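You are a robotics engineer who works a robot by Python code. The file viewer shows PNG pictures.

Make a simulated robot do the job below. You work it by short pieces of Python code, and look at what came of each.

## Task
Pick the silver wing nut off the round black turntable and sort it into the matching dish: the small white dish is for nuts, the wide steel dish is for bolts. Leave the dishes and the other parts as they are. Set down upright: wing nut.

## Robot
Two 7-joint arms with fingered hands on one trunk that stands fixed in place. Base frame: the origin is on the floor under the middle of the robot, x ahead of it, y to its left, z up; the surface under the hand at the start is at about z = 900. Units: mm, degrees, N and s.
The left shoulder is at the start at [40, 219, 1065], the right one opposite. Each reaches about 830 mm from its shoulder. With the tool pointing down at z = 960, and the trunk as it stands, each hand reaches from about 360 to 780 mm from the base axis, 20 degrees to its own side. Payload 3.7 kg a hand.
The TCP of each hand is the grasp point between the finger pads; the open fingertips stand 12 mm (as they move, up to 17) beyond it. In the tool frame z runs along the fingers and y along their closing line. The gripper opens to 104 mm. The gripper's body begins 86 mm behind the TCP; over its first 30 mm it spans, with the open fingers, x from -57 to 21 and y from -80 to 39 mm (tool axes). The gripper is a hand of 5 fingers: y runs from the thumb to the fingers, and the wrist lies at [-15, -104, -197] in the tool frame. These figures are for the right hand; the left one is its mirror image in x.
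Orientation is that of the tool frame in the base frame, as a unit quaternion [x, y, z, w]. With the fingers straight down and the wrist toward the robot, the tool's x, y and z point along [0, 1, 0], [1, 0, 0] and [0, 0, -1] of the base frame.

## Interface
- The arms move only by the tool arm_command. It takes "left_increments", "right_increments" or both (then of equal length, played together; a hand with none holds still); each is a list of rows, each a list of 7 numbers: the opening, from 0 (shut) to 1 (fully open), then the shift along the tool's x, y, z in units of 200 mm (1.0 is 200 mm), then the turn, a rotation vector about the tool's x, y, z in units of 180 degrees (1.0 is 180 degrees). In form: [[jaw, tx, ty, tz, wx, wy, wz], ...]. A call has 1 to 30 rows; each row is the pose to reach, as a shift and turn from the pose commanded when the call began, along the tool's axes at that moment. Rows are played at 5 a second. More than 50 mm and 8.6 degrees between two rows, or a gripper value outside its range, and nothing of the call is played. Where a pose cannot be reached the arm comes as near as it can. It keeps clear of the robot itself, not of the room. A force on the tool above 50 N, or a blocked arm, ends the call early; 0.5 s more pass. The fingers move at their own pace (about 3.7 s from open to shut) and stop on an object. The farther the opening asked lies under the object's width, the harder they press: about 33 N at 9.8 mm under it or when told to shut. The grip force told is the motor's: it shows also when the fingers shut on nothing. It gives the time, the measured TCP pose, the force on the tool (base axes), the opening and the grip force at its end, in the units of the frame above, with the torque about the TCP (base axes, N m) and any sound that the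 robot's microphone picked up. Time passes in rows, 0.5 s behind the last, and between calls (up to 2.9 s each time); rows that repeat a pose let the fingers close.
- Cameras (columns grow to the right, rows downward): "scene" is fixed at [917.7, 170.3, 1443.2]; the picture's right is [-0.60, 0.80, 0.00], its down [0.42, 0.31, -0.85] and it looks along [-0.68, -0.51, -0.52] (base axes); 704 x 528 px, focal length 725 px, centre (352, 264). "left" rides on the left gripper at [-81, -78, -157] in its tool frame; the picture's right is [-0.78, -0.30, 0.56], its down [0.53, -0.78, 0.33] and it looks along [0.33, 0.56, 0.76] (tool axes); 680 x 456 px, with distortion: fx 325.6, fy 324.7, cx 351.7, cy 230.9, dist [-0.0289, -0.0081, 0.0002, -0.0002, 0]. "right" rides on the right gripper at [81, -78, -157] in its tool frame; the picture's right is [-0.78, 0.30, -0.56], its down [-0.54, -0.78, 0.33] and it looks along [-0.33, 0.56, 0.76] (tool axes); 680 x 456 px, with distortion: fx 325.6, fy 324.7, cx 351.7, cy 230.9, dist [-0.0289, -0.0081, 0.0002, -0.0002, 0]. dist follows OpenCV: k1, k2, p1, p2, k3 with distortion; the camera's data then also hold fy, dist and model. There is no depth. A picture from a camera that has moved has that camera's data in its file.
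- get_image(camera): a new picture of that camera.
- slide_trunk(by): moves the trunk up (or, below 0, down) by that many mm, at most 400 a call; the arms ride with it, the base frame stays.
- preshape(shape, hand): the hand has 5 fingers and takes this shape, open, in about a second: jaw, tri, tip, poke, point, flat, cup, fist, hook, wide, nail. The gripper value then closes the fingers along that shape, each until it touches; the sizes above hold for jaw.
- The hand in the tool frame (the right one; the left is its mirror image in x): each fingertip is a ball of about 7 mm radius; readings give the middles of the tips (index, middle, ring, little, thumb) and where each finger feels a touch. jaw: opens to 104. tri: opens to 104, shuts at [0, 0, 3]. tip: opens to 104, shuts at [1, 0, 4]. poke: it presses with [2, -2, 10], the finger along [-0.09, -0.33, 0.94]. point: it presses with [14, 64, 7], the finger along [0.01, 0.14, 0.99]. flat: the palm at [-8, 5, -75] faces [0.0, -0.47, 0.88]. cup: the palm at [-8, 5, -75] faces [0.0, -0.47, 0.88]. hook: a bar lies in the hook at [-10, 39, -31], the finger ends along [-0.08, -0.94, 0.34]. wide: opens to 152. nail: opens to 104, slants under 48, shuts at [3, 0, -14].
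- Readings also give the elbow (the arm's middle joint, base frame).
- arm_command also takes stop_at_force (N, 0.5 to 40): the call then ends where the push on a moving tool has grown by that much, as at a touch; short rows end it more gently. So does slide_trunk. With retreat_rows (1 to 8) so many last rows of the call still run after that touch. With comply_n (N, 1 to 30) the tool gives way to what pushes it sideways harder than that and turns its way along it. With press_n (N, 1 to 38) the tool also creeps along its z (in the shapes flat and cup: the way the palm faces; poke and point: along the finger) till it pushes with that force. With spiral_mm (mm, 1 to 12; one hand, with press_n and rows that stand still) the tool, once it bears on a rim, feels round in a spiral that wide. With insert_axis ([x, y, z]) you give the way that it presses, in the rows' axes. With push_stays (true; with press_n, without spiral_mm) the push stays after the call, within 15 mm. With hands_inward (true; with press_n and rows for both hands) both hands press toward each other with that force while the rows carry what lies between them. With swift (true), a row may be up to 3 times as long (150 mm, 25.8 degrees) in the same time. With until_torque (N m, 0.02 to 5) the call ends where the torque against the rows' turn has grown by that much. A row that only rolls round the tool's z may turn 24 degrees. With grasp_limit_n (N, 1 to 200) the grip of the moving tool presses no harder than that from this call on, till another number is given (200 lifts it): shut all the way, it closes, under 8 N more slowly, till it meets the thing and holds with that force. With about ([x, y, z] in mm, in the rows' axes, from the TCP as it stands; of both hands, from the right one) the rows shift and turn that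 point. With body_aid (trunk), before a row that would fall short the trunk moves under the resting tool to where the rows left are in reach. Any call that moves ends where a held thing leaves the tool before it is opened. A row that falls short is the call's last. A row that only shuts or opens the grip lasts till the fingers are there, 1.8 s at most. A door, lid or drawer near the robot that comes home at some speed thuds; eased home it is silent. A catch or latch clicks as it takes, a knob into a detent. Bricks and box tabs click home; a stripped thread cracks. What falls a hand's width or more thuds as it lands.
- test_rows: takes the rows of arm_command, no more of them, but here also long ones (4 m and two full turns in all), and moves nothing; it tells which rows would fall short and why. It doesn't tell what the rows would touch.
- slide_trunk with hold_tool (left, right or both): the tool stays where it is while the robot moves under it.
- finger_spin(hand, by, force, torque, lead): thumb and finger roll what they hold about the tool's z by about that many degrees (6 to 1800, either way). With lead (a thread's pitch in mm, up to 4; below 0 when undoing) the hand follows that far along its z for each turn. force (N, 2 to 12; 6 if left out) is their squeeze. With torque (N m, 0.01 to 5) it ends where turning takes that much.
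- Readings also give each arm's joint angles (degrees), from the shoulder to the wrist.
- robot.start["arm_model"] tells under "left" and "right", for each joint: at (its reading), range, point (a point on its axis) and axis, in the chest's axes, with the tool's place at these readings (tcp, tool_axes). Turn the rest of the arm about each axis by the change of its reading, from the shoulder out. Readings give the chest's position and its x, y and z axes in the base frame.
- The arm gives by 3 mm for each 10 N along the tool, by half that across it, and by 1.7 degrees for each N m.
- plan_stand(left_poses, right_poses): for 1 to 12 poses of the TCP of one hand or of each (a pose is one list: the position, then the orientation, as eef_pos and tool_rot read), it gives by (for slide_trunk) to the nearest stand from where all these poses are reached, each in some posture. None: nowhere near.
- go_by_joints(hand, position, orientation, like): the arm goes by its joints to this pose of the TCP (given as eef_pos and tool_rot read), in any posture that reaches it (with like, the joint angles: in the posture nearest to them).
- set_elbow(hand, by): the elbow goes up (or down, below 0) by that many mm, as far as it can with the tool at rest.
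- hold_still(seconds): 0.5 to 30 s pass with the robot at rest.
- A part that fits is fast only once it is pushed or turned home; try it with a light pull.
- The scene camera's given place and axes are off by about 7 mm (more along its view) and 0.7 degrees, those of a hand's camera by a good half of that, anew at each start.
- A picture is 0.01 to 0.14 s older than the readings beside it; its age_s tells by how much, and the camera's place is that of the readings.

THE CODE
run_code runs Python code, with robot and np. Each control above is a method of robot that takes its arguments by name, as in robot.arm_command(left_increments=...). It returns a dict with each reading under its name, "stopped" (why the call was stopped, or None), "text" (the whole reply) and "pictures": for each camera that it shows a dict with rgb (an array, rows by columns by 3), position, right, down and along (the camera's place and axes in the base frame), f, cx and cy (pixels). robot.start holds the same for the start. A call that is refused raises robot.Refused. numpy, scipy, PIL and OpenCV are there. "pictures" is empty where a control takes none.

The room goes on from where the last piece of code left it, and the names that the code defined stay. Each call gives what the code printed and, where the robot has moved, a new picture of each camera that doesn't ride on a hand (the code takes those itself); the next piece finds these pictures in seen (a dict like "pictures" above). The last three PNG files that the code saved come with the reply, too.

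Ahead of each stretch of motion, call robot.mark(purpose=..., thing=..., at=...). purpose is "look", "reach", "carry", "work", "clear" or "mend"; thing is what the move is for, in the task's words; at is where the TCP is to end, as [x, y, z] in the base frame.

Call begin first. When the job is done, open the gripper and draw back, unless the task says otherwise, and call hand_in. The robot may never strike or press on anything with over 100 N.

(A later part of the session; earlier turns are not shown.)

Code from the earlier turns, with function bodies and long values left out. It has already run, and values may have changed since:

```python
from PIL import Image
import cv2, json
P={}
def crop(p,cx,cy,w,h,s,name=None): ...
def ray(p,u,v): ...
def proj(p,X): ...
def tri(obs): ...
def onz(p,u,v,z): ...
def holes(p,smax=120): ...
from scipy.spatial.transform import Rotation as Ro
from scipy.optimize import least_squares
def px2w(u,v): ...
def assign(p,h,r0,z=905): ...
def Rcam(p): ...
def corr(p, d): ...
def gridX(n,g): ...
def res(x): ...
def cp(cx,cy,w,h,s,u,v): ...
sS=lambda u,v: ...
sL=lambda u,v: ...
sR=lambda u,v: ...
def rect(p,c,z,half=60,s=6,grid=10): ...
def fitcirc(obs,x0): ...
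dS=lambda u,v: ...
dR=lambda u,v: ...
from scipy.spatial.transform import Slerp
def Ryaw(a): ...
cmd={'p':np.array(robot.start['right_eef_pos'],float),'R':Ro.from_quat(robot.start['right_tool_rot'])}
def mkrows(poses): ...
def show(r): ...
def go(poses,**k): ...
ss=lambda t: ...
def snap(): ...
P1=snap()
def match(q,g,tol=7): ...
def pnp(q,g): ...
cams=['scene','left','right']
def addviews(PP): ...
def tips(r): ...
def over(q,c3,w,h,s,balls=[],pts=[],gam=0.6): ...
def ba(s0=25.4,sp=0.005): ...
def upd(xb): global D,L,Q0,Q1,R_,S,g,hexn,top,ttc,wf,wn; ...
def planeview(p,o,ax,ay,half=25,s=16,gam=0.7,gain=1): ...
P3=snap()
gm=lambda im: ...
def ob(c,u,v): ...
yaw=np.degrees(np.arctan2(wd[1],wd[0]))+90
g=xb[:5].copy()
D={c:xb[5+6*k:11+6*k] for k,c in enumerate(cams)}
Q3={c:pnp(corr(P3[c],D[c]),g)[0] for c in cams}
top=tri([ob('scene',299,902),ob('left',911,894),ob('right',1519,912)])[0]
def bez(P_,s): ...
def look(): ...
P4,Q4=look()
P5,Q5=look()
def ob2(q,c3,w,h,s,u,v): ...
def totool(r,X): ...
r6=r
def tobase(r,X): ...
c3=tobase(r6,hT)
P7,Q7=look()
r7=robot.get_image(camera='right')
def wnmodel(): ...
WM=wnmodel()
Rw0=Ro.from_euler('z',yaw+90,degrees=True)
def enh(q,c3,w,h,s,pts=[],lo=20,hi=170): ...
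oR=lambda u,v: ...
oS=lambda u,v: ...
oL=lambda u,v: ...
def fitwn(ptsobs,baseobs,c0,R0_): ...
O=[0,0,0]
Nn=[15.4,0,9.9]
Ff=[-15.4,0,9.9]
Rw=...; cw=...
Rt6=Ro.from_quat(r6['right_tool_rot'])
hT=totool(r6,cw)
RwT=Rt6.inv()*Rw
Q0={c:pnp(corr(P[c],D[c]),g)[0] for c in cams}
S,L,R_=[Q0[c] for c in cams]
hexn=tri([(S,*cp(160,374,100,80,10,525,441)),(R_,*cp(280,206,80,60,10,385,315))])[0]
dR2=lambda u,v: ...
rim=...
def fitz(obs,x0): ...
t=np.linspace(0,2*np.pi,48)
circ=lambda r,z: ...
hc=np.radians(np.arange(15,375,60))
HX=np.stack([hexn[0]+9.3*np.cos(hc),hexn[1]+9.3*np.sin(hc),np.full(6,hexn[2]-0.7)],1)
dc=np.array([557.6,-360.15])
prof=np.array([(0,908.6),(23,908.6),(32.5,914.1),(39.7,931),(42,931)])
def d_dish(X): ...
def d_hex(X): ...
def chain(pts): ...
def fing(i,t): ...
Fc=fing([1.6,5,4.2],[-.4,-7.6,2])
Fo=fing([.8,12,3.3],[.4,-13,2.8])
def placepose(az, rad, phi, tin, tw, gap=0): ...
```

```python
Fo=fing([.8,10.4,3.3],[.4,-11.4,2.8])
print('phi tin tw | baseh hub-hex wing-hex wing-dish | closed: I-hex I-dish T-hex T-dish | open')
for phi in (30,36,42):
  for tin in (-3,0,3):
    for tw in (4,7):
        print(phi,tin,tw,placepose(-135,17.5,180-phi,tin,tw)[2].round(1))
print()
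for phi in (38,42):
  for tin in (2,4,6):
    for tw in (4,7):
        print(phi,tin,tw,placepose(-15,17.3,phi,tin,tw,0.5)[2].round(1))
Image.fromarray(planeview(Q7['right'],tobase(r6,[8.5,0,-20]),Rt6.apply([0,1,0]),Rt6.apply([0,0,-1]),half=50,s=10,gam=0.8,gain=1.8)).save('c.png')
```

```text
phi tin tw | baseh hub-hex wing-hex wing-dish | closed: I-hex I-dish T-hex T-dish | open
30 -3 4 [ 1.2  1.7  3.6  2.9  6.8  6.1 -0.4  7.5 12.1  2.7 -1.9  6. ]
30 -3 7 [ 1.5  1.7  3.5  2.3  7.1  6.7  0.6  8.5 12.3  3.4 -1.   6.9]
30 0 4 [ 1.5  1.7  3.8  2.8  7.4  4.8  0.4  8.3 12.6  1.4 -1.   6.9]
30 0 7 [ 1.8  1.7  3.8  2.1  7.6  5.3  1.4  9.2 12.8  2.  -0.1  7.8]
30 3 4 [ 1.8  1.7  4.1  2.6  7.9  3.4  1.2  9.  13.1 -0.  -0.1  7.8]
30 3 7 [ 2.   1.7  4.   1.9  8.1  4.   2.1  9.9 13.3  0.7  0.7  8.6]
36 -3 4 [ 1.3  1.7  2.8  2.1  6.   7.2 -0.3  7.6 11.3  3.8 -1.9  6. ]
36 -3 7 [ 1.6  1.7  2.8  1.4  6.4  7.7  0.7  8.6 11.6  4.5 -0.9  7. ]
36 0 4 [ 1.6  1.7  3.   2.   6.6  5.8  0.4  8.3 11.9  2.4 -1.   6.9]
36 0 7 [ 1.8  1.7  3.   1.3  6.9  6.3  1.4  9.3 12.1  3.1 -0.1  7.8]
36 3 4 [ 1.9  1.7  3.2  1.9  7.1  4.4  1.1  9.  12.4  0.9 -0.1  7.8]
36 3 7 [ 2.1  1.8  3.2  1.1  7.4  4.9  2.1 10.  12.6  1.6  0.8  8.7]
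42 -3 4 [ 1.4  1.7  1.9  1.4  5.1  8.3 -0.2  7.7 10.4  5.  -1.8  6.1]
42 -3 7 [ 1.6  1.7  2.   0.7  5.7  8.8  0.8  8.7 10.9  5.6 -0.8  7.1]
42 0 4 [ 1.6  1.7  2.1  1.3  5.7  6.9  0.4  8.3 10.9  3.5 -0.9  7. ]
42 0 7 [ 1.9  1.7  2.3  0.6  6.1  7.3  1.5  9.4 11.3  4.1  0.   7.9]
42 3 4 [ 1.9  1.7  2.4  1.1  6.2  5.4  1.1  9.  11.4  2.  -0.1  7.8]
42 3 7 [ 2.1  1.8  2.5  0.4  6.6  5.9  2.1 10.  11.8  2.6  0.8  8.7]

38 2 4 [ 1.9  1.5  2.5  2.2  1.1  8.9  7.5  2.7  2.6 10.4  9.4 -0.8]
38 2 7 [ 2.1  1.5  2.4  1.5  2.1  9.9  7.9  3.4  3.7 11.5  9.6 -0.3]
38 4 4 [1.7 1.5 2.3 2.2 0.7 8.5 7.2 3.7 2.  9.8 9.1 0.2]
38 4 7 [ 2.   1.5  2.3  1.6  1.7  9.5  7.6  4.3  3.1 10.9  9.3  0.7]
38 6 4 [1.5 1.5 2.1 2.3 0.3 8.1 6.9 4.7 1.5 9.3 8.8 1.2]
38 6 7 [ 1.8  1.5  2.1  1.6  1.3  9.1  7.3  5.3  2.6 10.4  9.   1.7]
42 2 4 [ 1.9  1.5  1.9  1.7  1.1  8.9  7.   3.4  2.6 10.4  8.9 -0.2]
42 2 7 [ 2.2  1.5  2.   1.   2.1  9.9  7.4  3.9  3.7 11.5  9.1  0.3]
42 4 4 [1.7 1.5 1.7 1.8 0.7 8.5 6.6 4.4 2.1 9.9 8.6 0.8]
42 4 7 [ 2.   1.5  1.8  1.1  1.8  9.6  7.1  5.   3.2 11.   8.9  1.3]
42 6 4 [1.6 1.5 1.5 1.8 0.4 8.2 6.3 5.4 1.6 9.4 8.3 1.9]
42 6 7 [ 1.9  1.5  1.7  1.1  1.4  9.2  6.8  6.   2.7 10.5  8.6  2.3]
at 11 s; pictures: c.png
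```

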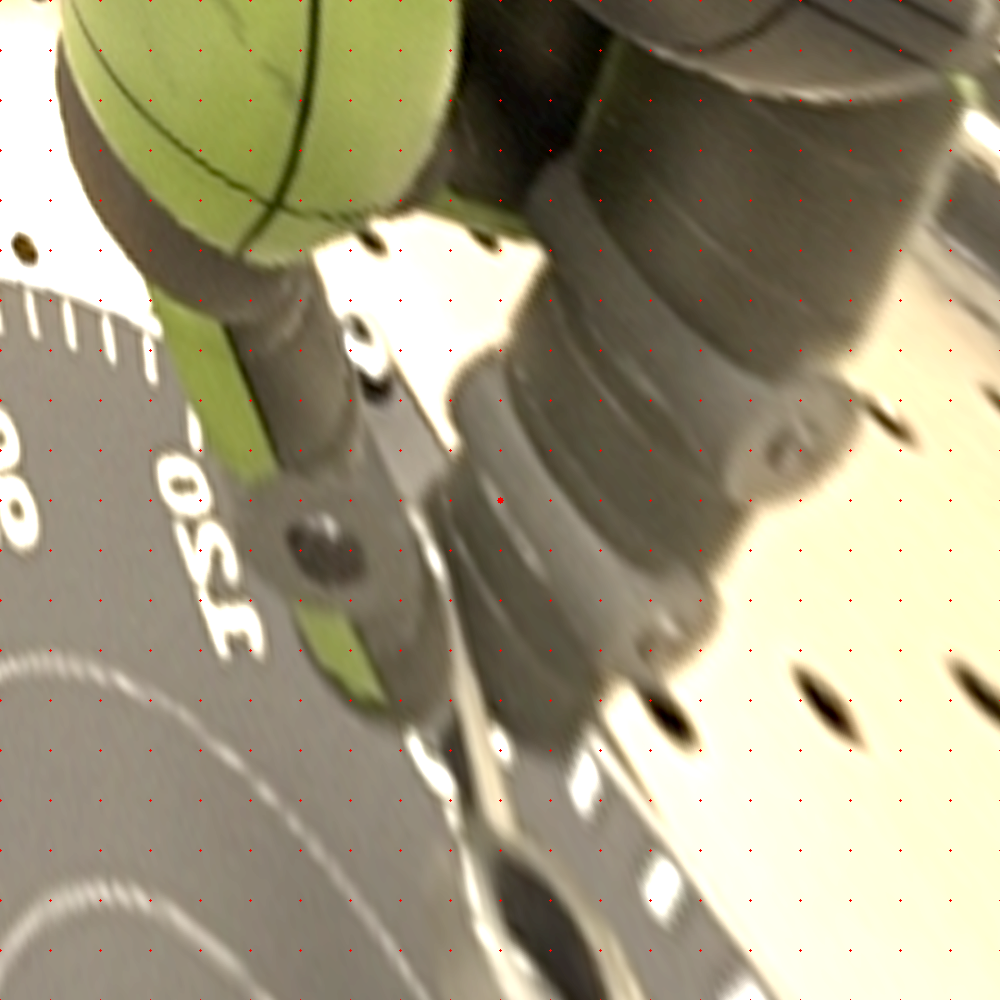

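```python
pp,Rp,o=placepose(-15,17.3,39,5,6,0.3);print(pp,o.round(1),Rp.as_matrix())
pre=pp+[0,0,14]
p0=cmd['p'].copy();sl=Slerp([0,1],Ro.concatenate([cmd['R'],Rp]));N=15
ctrl=[p0,p0+[0,-90,12],pre+[0,20,55],pre+[0,0,40],pre]
poses=[(bez(ctrl,ss(i/N)),sl(ss(min(1,i/(N-3)))),0.0) for i in range(1,N+1)]
print(np.array([p for p,_,_ in poses]))
t=robot.test_rows(right_increments=mkrows(poses+[(pp,Rp,0)]));print(t['text'])
if t['text'].startswith('every row'):
    robot.mark(purpose='carry',thing='silver wing nut',at=pp.round(1).tolist())
    r=go(poses);r8=r;show(r);print(r.get('right_touch'))
    P8=snap();Q8={}
    for c in cams:
        o=pnp(corr(P8[c],D[c]),g);print(c,len(o[1]),o[3]);Q8[c]=o[0]
    c3=tobase(r8,hT);Wb=c3+(Ro.from_quat(r8['right_tool_rot'])*RwT).apply(WM)
    pts=np.vstack([Wb,circ(23,908.6),circ(40.8,931),HX])
    Image.fromarray(enh(Q8['right'],c3,170,170,8,pts,lo=20,hi=255)).save('a.png')
    Image.fromarray(np.hstack([enh(Q8['scene'],c3,90,90,10,pts,lo=20,hi=255),enh(Q8['scene'],c3,90,90,10,lo=20,hi=255)])).save('b.png')
    Image.fromarray(enh(Q8['left'],c3,90,90,10,pts,lo=20,hi=255)).save('c.png')
```

```text
[ 547.37 -367.97  928.89] [ 1.6  1.5  2.   1.6  1.   8.8  7.   4.7  2.3 10.1  8.9  1.1] [[-0.29  0.95  0.09]
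 [ 0.95  0.3  -0.09]
 [-0.11  0.06 -0.99]]
[[ 546.37 -107.68  980.71]
 [ 546.38 -121.36  982.34]
 [ 546.43 -143.83  984.62]
 [ 546.51 -174.15  987.07]
 [ 546.65 -210.05  989.07]
 [ 546.81 -247.99  989.99]
 [ 546.98 -284.01  989.26]
 [ 547.13 -314.66  986.48]
 [ 547.24 -337.88  981.52]
 [ 547.31 -353.31  974.63]
 [ 547.35 -362.09  966.44]
 [ 547.36 -366.19  957.93]
 [ 547.37 -367.63  950.31]
 [ 547.37 -367.95  944.9 ]
 [ 547.37 -367.97  942.89]]
every row is in reach
right fingertips at the last pose, as now bent (base frame): [[551.0, -366.0, 926.0], [542.0, -373.0, 989.0], [543.0, -388.0, 997.0], [545.0, -400.0, 1004.0], [539.0, -371.0, 928.0]]
stopped None
clock 14.7
right_eef_pos [545.6, -368.2, 945.6]
right_tool_rot [0.592, 0.803, -0.007, 0.064]
right_force [-0.4, -0.8, -0.4]
right_moment [-0.01, 0.03, 0.0]
right_grip_width 0.2
right_gripper_force 7.1
right_fingertips [[1.6, 5.0, 4.2], [-8.7, -2.2, -58.6], [-24.9, -3.3, -65.6], [-37.5, -6.6, -70.0], [1.0, -8.0, 2.8]]
right_joint angles [-44.6, 116.2, 43.2, 97.0, 93.7, -44.2, 11.5]
left_eef_pos [466.2, -37.5, 1113.3]
[[0.8, 1.4, 3.6], None, None, None, [1.2, -2.6, 2.6]]
scene 151 [ 0.02 -0.09  0.06 -0.01 -0.   -0.  ]
left 156 [-0.14  0.34  0.23  0.03  0.01  0.01]
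right 69 [ 0.62  0.44 -0.27 -0.05 -0.02  0.  ]
Traceback (most recent call last):
  File "code22", line 16, in <module>
    pts=np.vstack([Wb,circ(23,908.6),circ(40.8,931),HX])
                      ~~~~^^^^^^^^^^
  File "code19", line 29, in <lambda>
    circ=lambda r,z:np.stack([hexn[0]+r*np.cos(t),hexn[1]+r*np.sin(t),np.full(len(t),z)],1)
                                        ~~~~~~^^^
TypeError: loop of ufunc does not support argument 0 of type dict which has no callable cos method
at 15 s; pictures: scene
```

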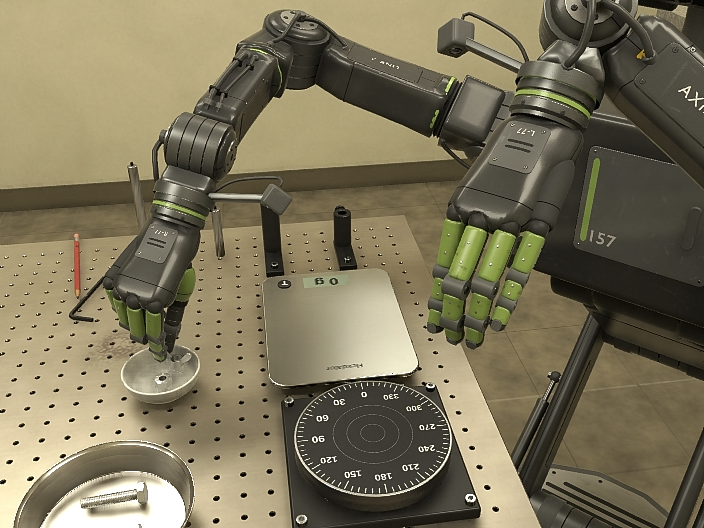

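```python
def circ(r,z):
    t=np.linspace(0,2*np.pi,48);return np.stack([dc[0]+r*np.cos(t),dc[1]+r*np.sin(t),np.full(len(t),z)],1)
P8,Q8=look()
print(P8['right']['position'],tobase(r8,[81,-78,-157]), P7['right']['position'],tobase(r6,[81,-78,-157]))
pts=np.vstack([Wb,circ(23,908.6),circ(40.8,931),HX])
Image.fromarray(enh(Q8['right'],c3,170,170,8,pts,lo=20,hi=255)).save('a.png')
Image.fromarray(np.hstack([enh(Q8['scene'],c3,70,70,13,pts,lo=20,hi=255),enh(Q8['scene'],c3,70,70,13,lo=60,hi=255)])).save('b.png')
Image.fromarray(np.hstack([enh(Q8['right'],c3,80,80,12,lo=20,hi=255),enh(Q8['left'],c3,60,80,12,lo=20,hi=255)])).save('c.png')
```

```text
scene 151 [ 0.02 -0.1   0.06 -0.01 -0.   -0.  ]
left 154 [-0.15  0.33  0.23  0.03  0.01  0.01]
right 67 [ 0.61  0.5  -0.29 -0.04 -0.01  0.  ]
[ 433.6 -300.2 1085.8] [ 432.96 -300.84 1087.26] [ 430.3 -103.7 1137.9] [ 431.54 -105.69 1138.61]
at 15 s; pictures: a.png, b.png, c.png
```

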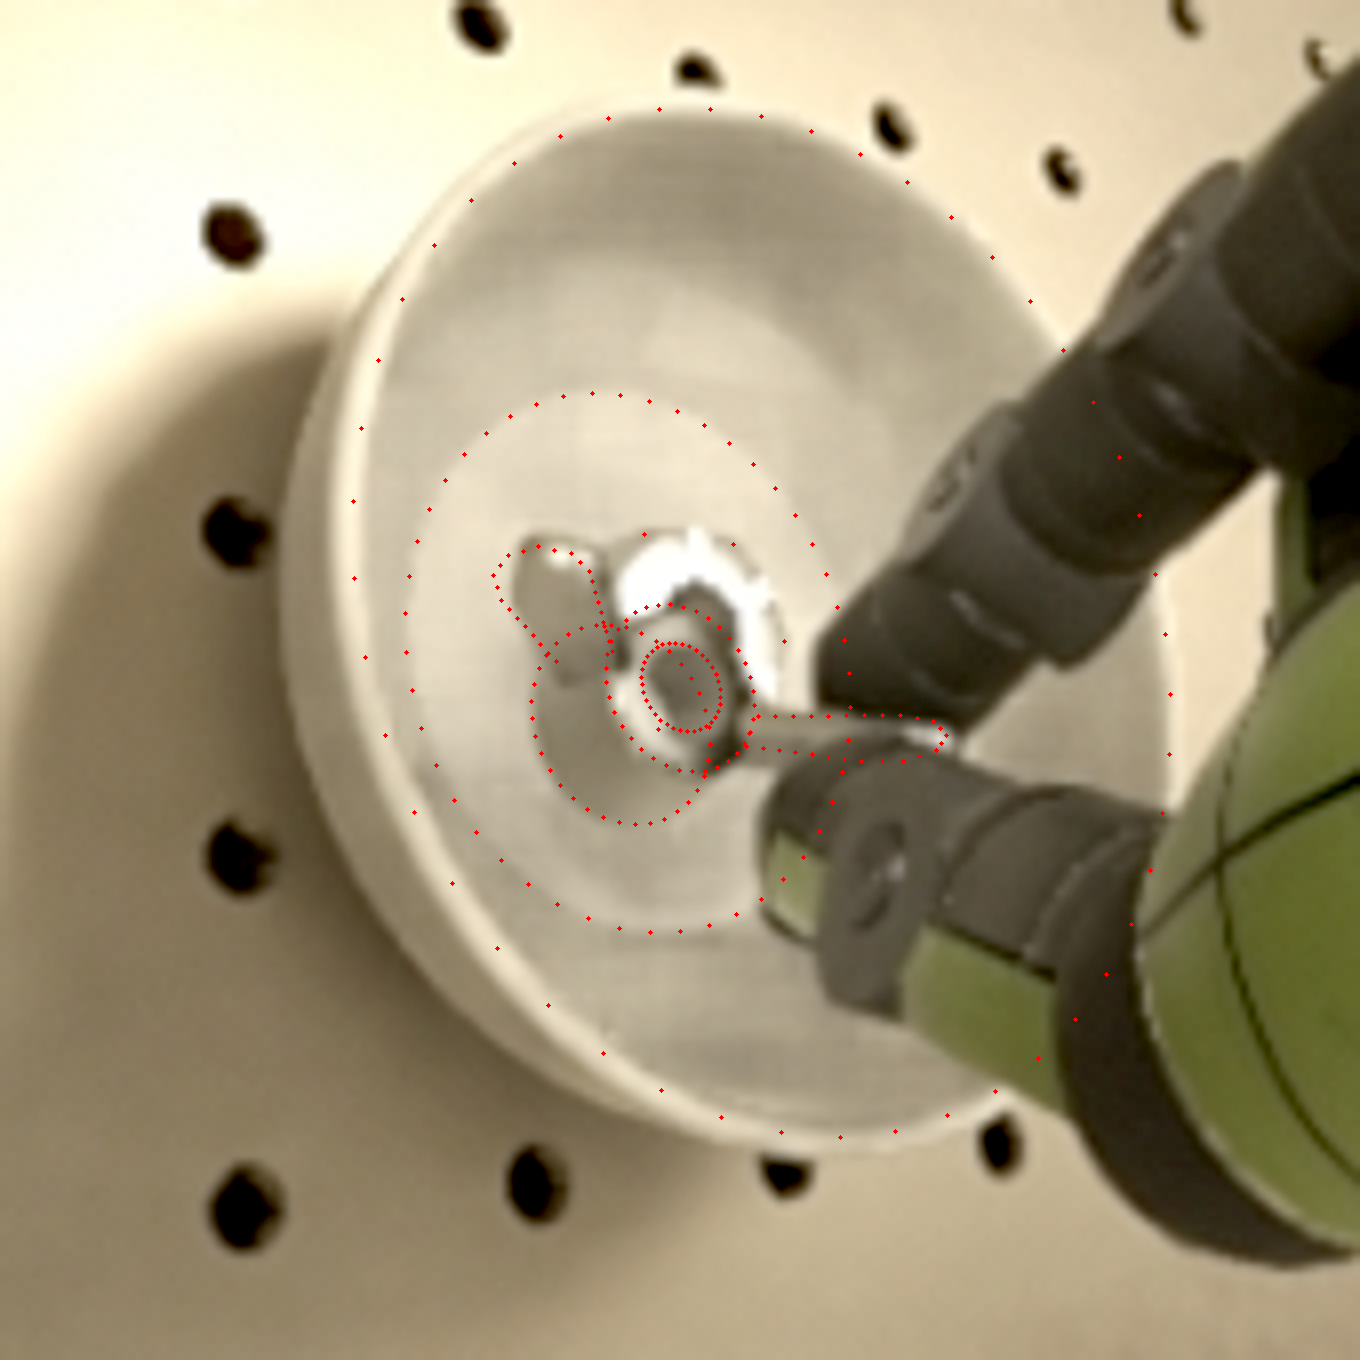

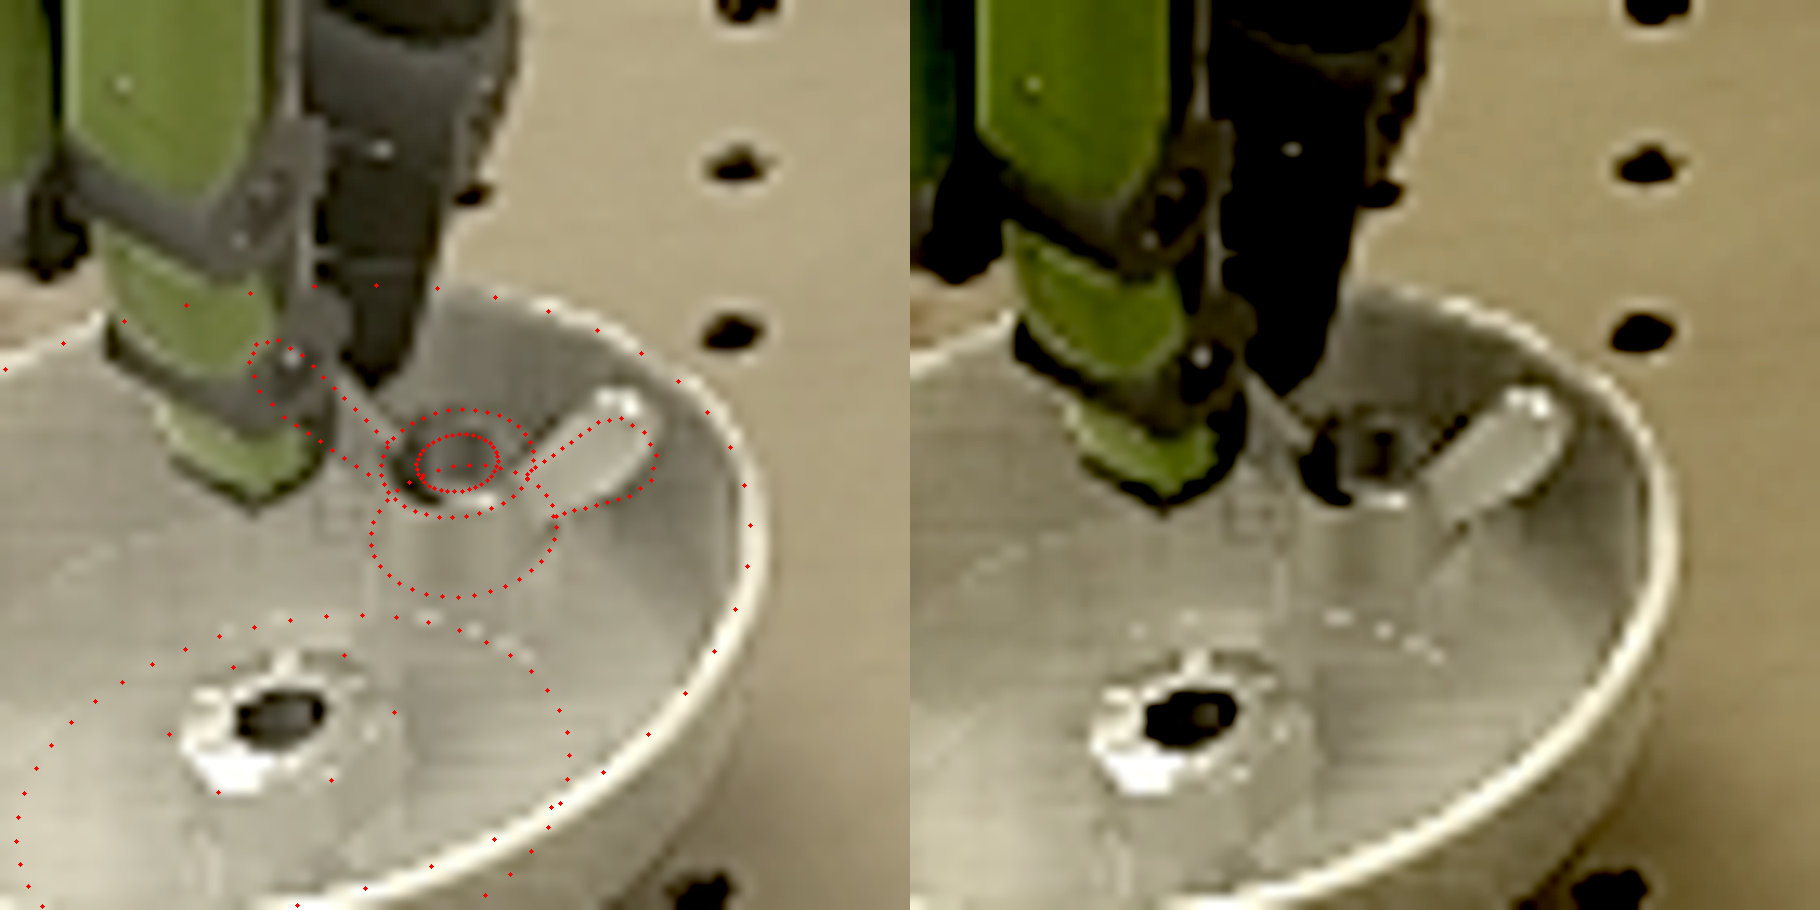

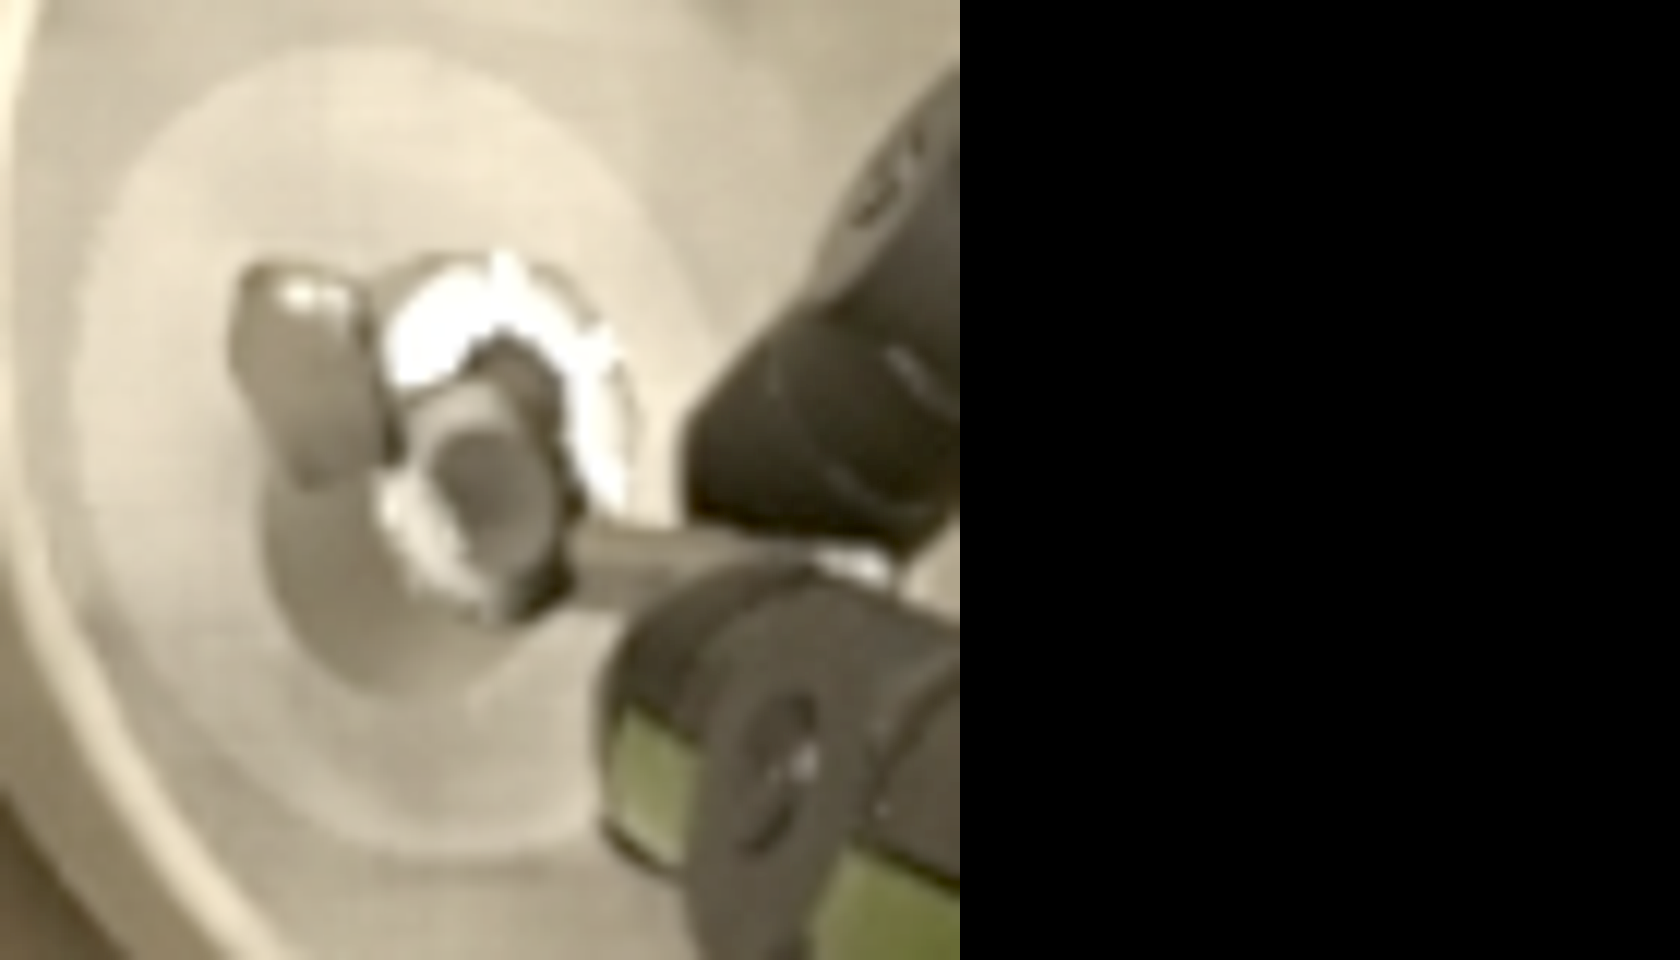

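```python
Rs=Ro.from_quat(robot.start['right_tool_rot']);ps=np.array(robot.start['right_eef_pos'])
camT=Rs.inv().apply(P['right']['position']-ps);RcT=Rs.inv()*Ro.from_matrix(Rcam(P['right']))
def settled(p):
    R=Ro.from_matrix(Rcam(p))*RcT.inv();return {'right_eef_pos':p['position']-R.apply(camT),'right_tool_rot':R.as_quat()}
s8=settled(P8['right']);print(camT,s8,cmd['p'],np.degrees((cmd['R'].inv()*Ro.from_quat(s8['right_tool_rot'])).as_rotvec()))
for PP in (P1,P3,P4,P5,P7): print(settled(PP['right'])['right_eef_pos'])
oR=lambda u,v:ob2(Q8['right'],c3,80,80,12,u,v);oS=lambda u,v:ob2(Q8['scene'],c3,70,70,13,u,v)
cw,Rw=fitwn([(O,oR(485,495),.4),(O,oS(462,456),.5),(Nn,oR(305,285),1),(Nn,oS(620,402),.5),(Ff,oR(855,565),1)],
 [oR(263,540),oR(300,640),oR(400,698),oR(480,670),oS(455,595),oS(550,540)],c3,Rp*RwT)
hT=totool(s8,cw);RwT=Ro.from_quat(s8['right_tool_rot']).inv()*Rw;print(hT,RwT.as_matrix())
b=cw+Rw.apply([0,0,-8.2]);print('base',b,np.linalg.norm(b[:2]-dc),np.degrees(np.arctan2(*(dc-b[:2])[::-1])),Rw.as_euler('xyz',degrees=True))
Fc=fing([1.6,5,4.2],[1,-8,2.8])
for a in [(39,5,6),(39,5,4),(39,4,5),(36,5,5)]:
    p_,R_2,o=placepose(-15,17.3,*a,0.2);print(a,p_,o.round(1),np.degrees((Ro.from_quat(s8['right_tool_rot']).inv()*R_2).as_rotvec()))
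Image.fromarray(np.hstack([enh(Q8['right'],c3,70,70,13,cw+Rw.apply(WM),lo=20,hi=255),enh(Q8['scene'],c3,70,70,13,cw+Rw.apply(WM),lo=20,hi=255)])).save('b.png')
```

```text
[  79.95  -79.75 -157.45] {'right_eef_pos': array([ 547.42, -366.19,  943.56]), 'right_tool_rot': array([ 0.59,  0.8 , -0.01,  0.06])} [ 547.37 -367.97  942.89] [ 0.04 -0.15 -0.15]
[ 527.13 -138.21 1000.62]
[ 529.63 -137.94  952.4 ]
[545.94 -86.6  953.28]
[546.01 -86.88 953.74]
[ 544.16 -101.69  981.14]
[ 538.87 -354.94  935.54   -1.49   -0.71   -1.03] [0.23 0.2  0.34 1.65 1.28 1.41] [-0.4  0.3 -0.2 -0.2  1.2  0.7  0.5  1.1  0.4 -0.2  0.3  0.4  0.5  0.1  1.   0.2]
[14.07 -5.29  6.17] [[ 0.99 -0.1  -0.01]
 [-0.1  -0.99  0.11]
 [-0.02 -0.11 -0.99]]
base [ 538.72 -355.83  927.39] 19.365455172666827 -12.88820399031419 [  3.4    5.36 112.92]
(39, 5, 6) [ 550.09 -365.54  926.34] [ 1.5  1.5  2.   1.6 -1.7  6.1  2.   5.6 -0.6  7.2  4.8  2.8] [ 1.4  -0.74 -1.14]
(39, 5, 4) [ 550.32 -366.05  925.65] [ 1.3  1.5  2.1  2.  -2.4  5.4  1.8  5.3 -1.3  6.5  4.6  2.5] [ 1.62  1.25 -1.06]
(39, 4, 5) [ 549.97 -365.9   926.15] [ 1.4  1.5  2.1  1.8 -1.8  6.   2.1  5.  -0.6  7.2  4.8  2.2] [ 0.52  0.36 -1.07]
(36, 5, 5) [ 549.66 -366.27  925.95] [ 1.3  1.5  2.5  2.2 -2.1  5.7  2.3  5.  -1.   6.8  5.   2.2] [1.84 0.11 1.88]
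at 15 s; pictures: b.png
```

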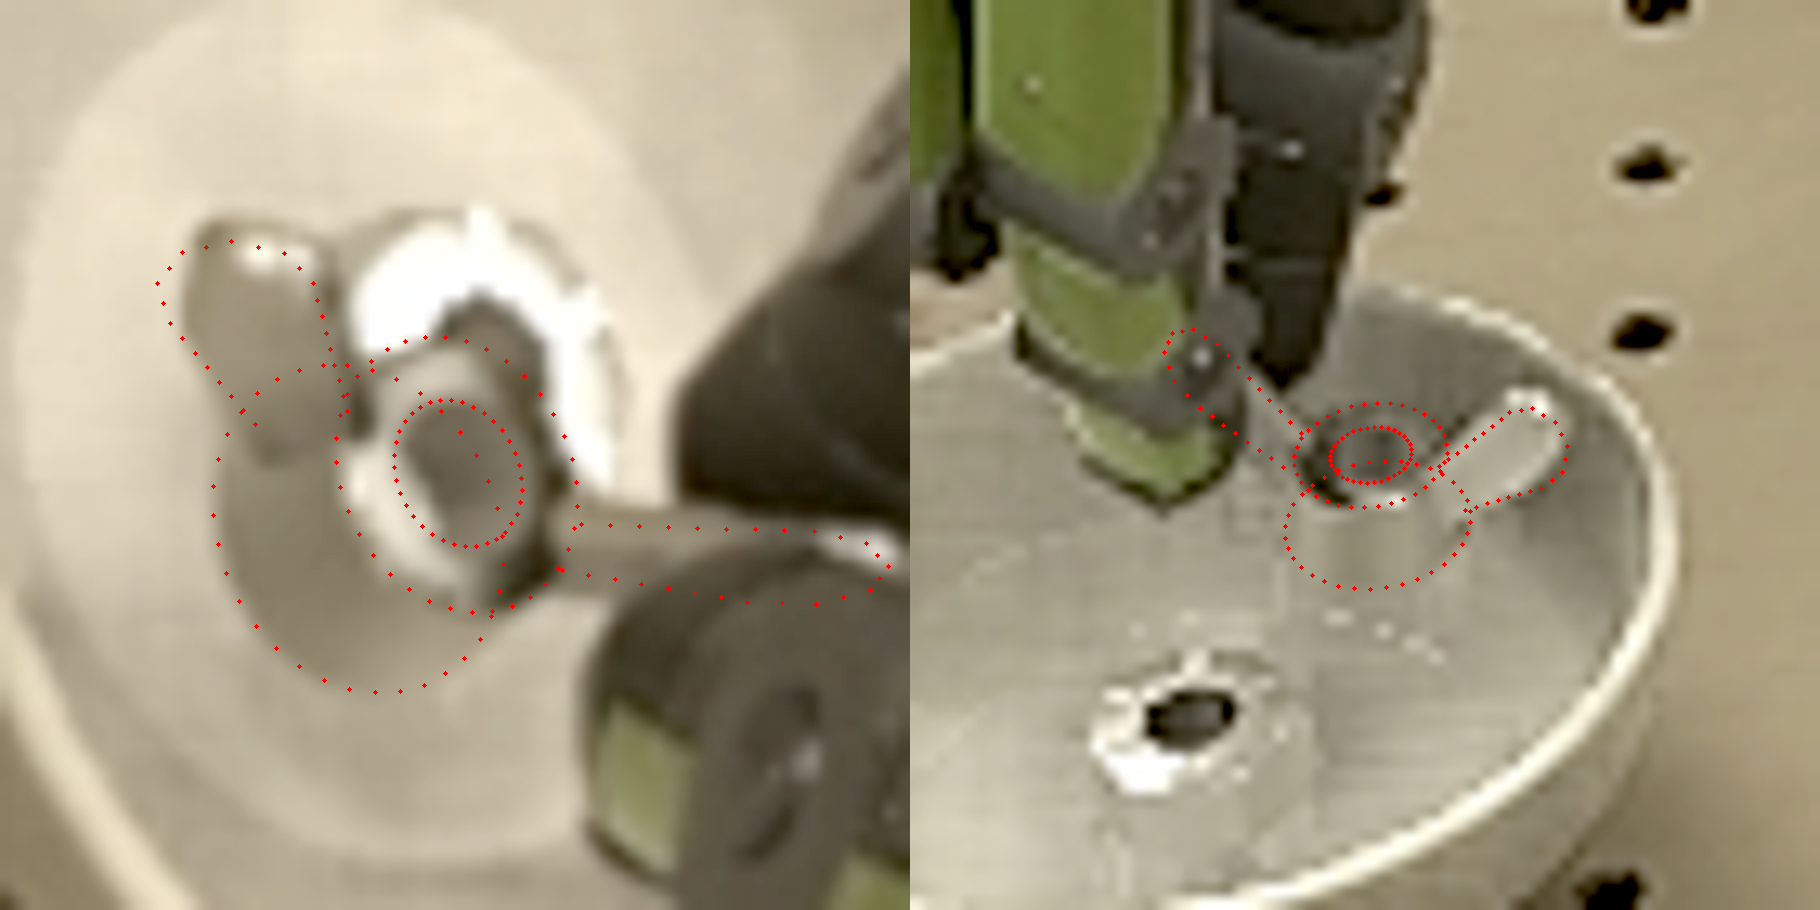

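```python
p0=cmd['p'].copy();dv=np.array([1.9,0.1,-17.0])
robot.mark(purpose='carry',thing='silver wing nut',at=(p0+dv).round(1).tolist())
poses=[(p0+dv*[min(1,s*2.5),min(1,s*2.5),s],cmd['R'],0.0) for s in (0.15,0.38,0.6,0.77,0.88,0.95,1.0)]
r=go(poses,stop_at_force=2.5);r9=r;show(r);print(r.get('right_touch'))
P9,Q9=look();s9=settled(P9['right']);print(s9,s9['right_eef_pos']-s8['right_eef_pos'],Q9['right']['position']-Q8['right']['position'])
def carry(Qa,Qb,X): return Qb['position']+(X-Qa['position'])@Rcam(Qa)@Rcam(Qb).T
Wb=carry(Q8['right'],Q9['right'],cw+Rw.apply(WM));c9=carry(Q8['right'],Q9['right'],cw);b9=carry(Q8['right'],Q9['right'],b)
print('base',b9,np.linalg.norm(b9[:2]-dc),d_dish(Wb).min(),d_hex(Wb).min())
pts=np.vstack([Wb,circ(23,908.6),circ(40.8,931),HX])
Image.fromarray(enh(Q9['right'],c9,170,170,8,pts,lo=20,hi=255)).save('a.png')
Image.fromarray(np.hstack([enh(Q9['scene'],c9,70,70,13,pts,lo=20,hi=255),enh(Q9['scene'],c9,70,70,13,lo=40,hi=255)])).save('b.png')
```

```text
stopped None
clock 16.4
right_eef_pos [548.3, -368.3, 928.8]
right_tool_rot [0.592, 0.803, -0.007, 0.064]
right_force [0.8, 0.4, 0.8]
right_moment [0.01, 0.0, 0.0]
right_grip_width 0.1
right_gripper_force 7.1
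right_fingertips [[1.6, 5.0, 4.2], [-8.7, -2.2, -58.6], [-24.9, -3.3, -65.6], [-37.5, -6.6, -70.0], [1.0, -8.0, 2.8]]
right_joint angles [-46.3, 116.4, 42.3, 97.2, 92.2, -41.8, 12.7]
left_eef_pos [466.1, -37.5, 1113.2]
[[0.8, 0.9, 4.6], None, None, None, [0.7, -1.4, 2.3]]
scene 150 [ 0.02 -0.09  0.04 -0.01 -0.   -0.  ]
left 151 [-0.19  0.23  0.31  0.02  0.02  0.01]
right 53 [ 1.23 -0.04 -0.03 -0.03 -0.07 -0.06]
{'right_eef_pos': array([ 548.78, -366.  ,  926.63]), 'right_tool_rot': array([ 0.59,  0.8 , -0.01,  0.06])} [  1.36   0.19 -16.93] [  2.16   0.39 -16.59]
base [ 540.8  -355.54  910.78] 17.418603152828243 0.6621196662185217 1.6249726844594221
at 16 s; pictures: scene, a.png, b.png
```

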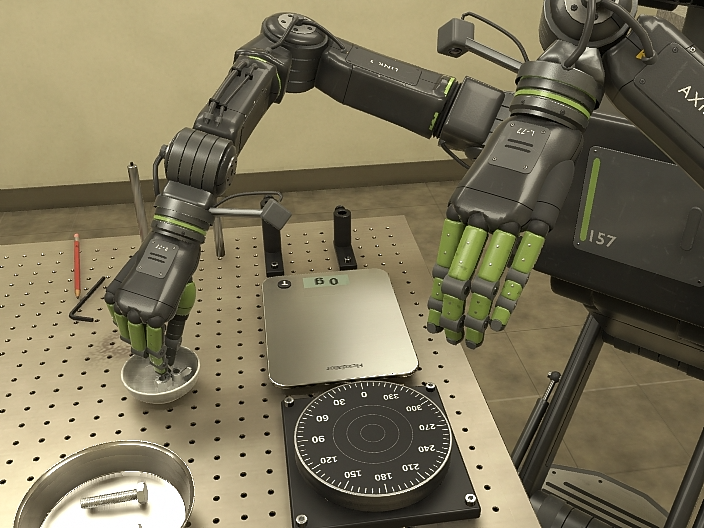

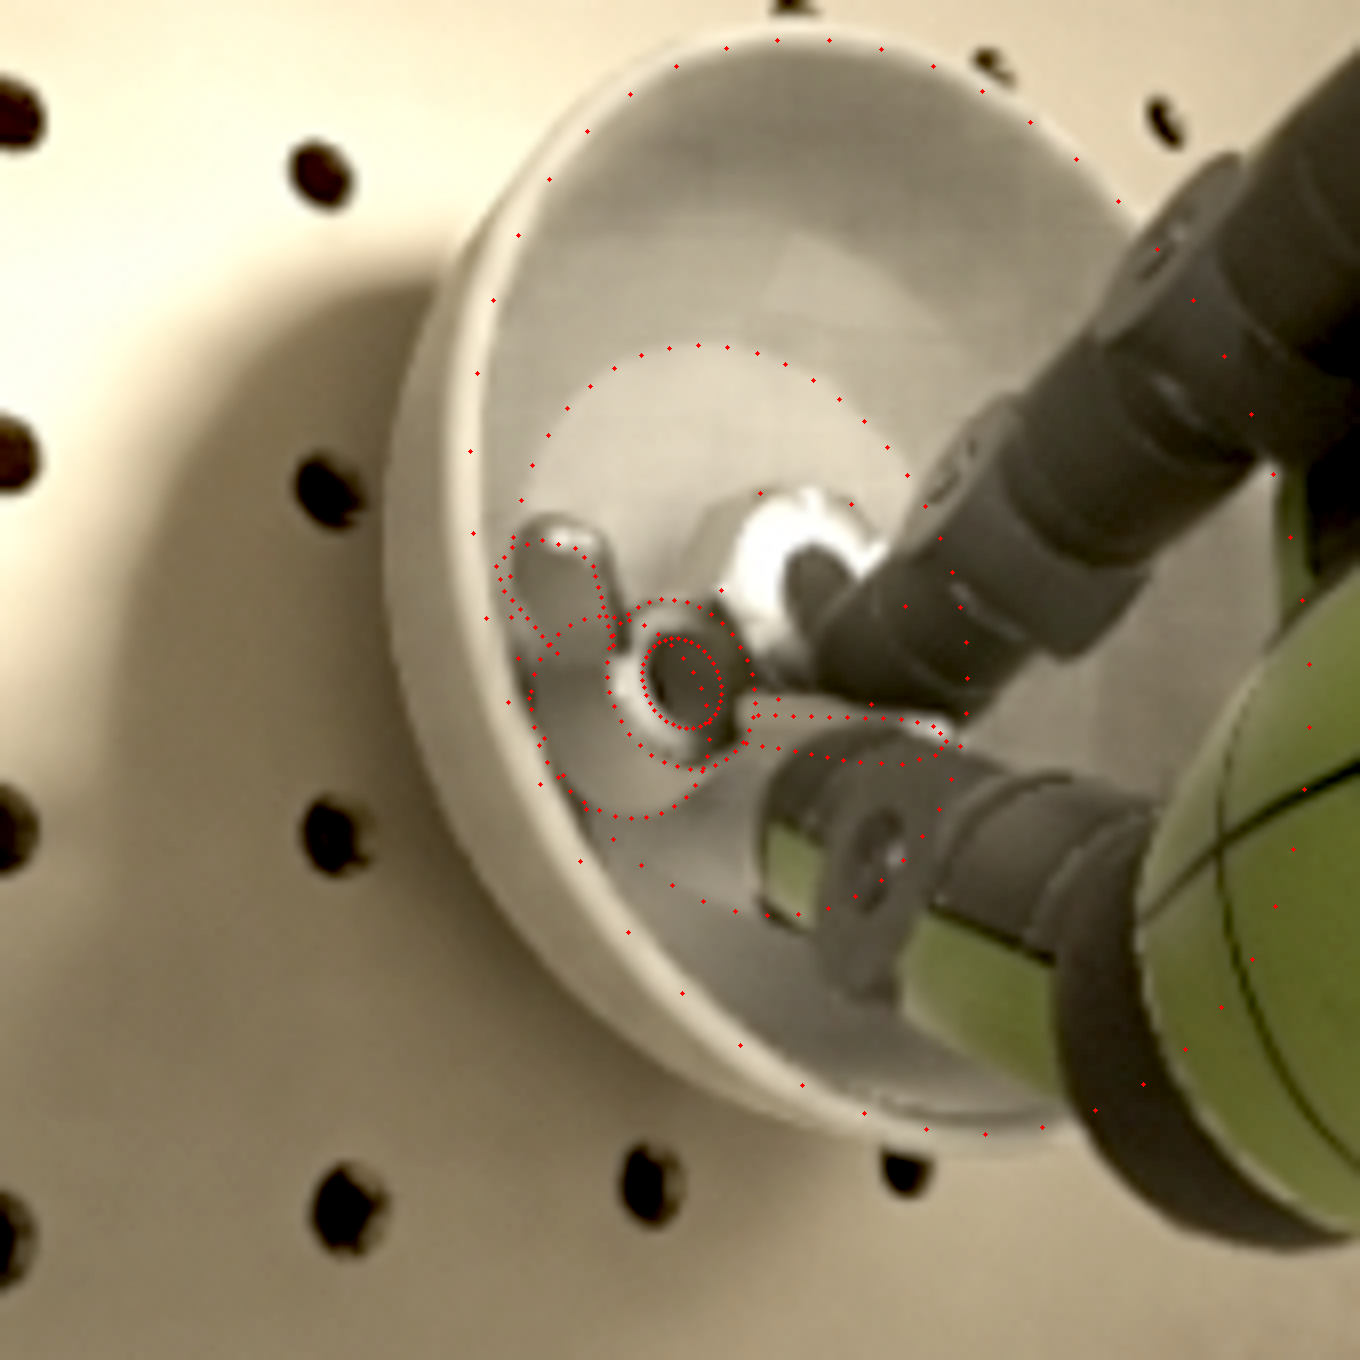

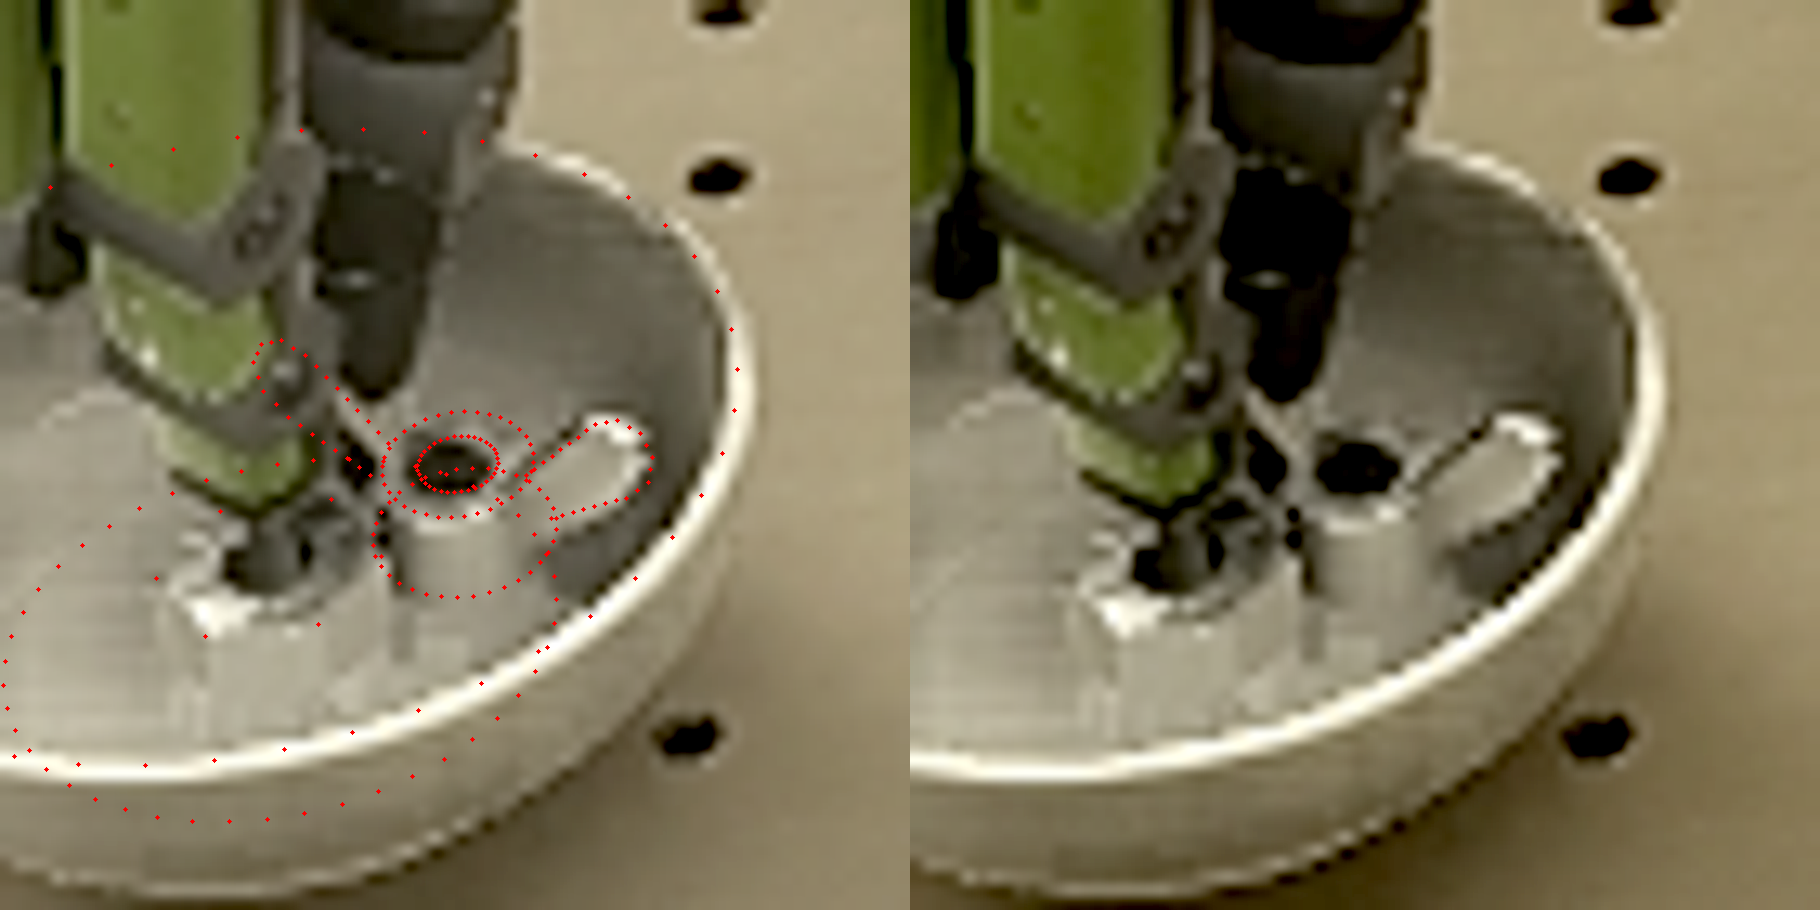

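```python
robot.mark(purpose='clear',thing='silver wing nut',at=[520,-375,1060])
r=go([(cmd['p']+cmd['R'].apply([0,0.6,0]),cmd['R'],0.07)]);r10=r;show(r);print(r.get('right_touch'),r.get('right_mean force'))
P10,Q10=look()
pts=np.vstack([circ(40.8,931),HX])
Image.fromarray(enh(Q10['right'],c9,170,170,8,pts,lo=20,hi=255)).save('a.png')
Image.fromarray(np.hstack([enh(Q10['scene'],c9,70,70,13,np.vstack([pts,Wb]),lo=20,hi=255),enh(Q10['scene'],c9,70,70,13,lo=40,hi=255)])).save('b.png')
```

```text
stopped None
clock 17.7
right_eef_pos [549.2, -368.0, 928.1]
right_tool_rot [0.592, 0.803, -0.007, 0.064]
right_force [0.5, -0.5, 0.3]
right_moment [0.03, 0.03, 0.0]
right_grip_width 7.0
right_gripper_force 0.1
right_fingertips [[0.5, 10.9, 3.8], [-9.2, -4.3, -50.1], [-24.9, -7.9, -58.6], [-36.8, -7.9, -65.1], [-0.1, -11.5, 2.8]]
right_joint angles [-46.4, 116.5, 42.4, 97.0, 92.4, -41.8, 12.5]
left_eef_pos [466.1, -37.5, 1113.2]
None None
scene 150 [ 0.05 -0.14  0.06 -0.01 -0.   -0.  ]
left 150 [-0.18  0.31  0.27  0.02  0.02  0.01]
right 56 [-0.48  0.02 -0.13 -0.12 -0.06  0.06]
at 18 s; pictures: scene, a.png, b.png
```

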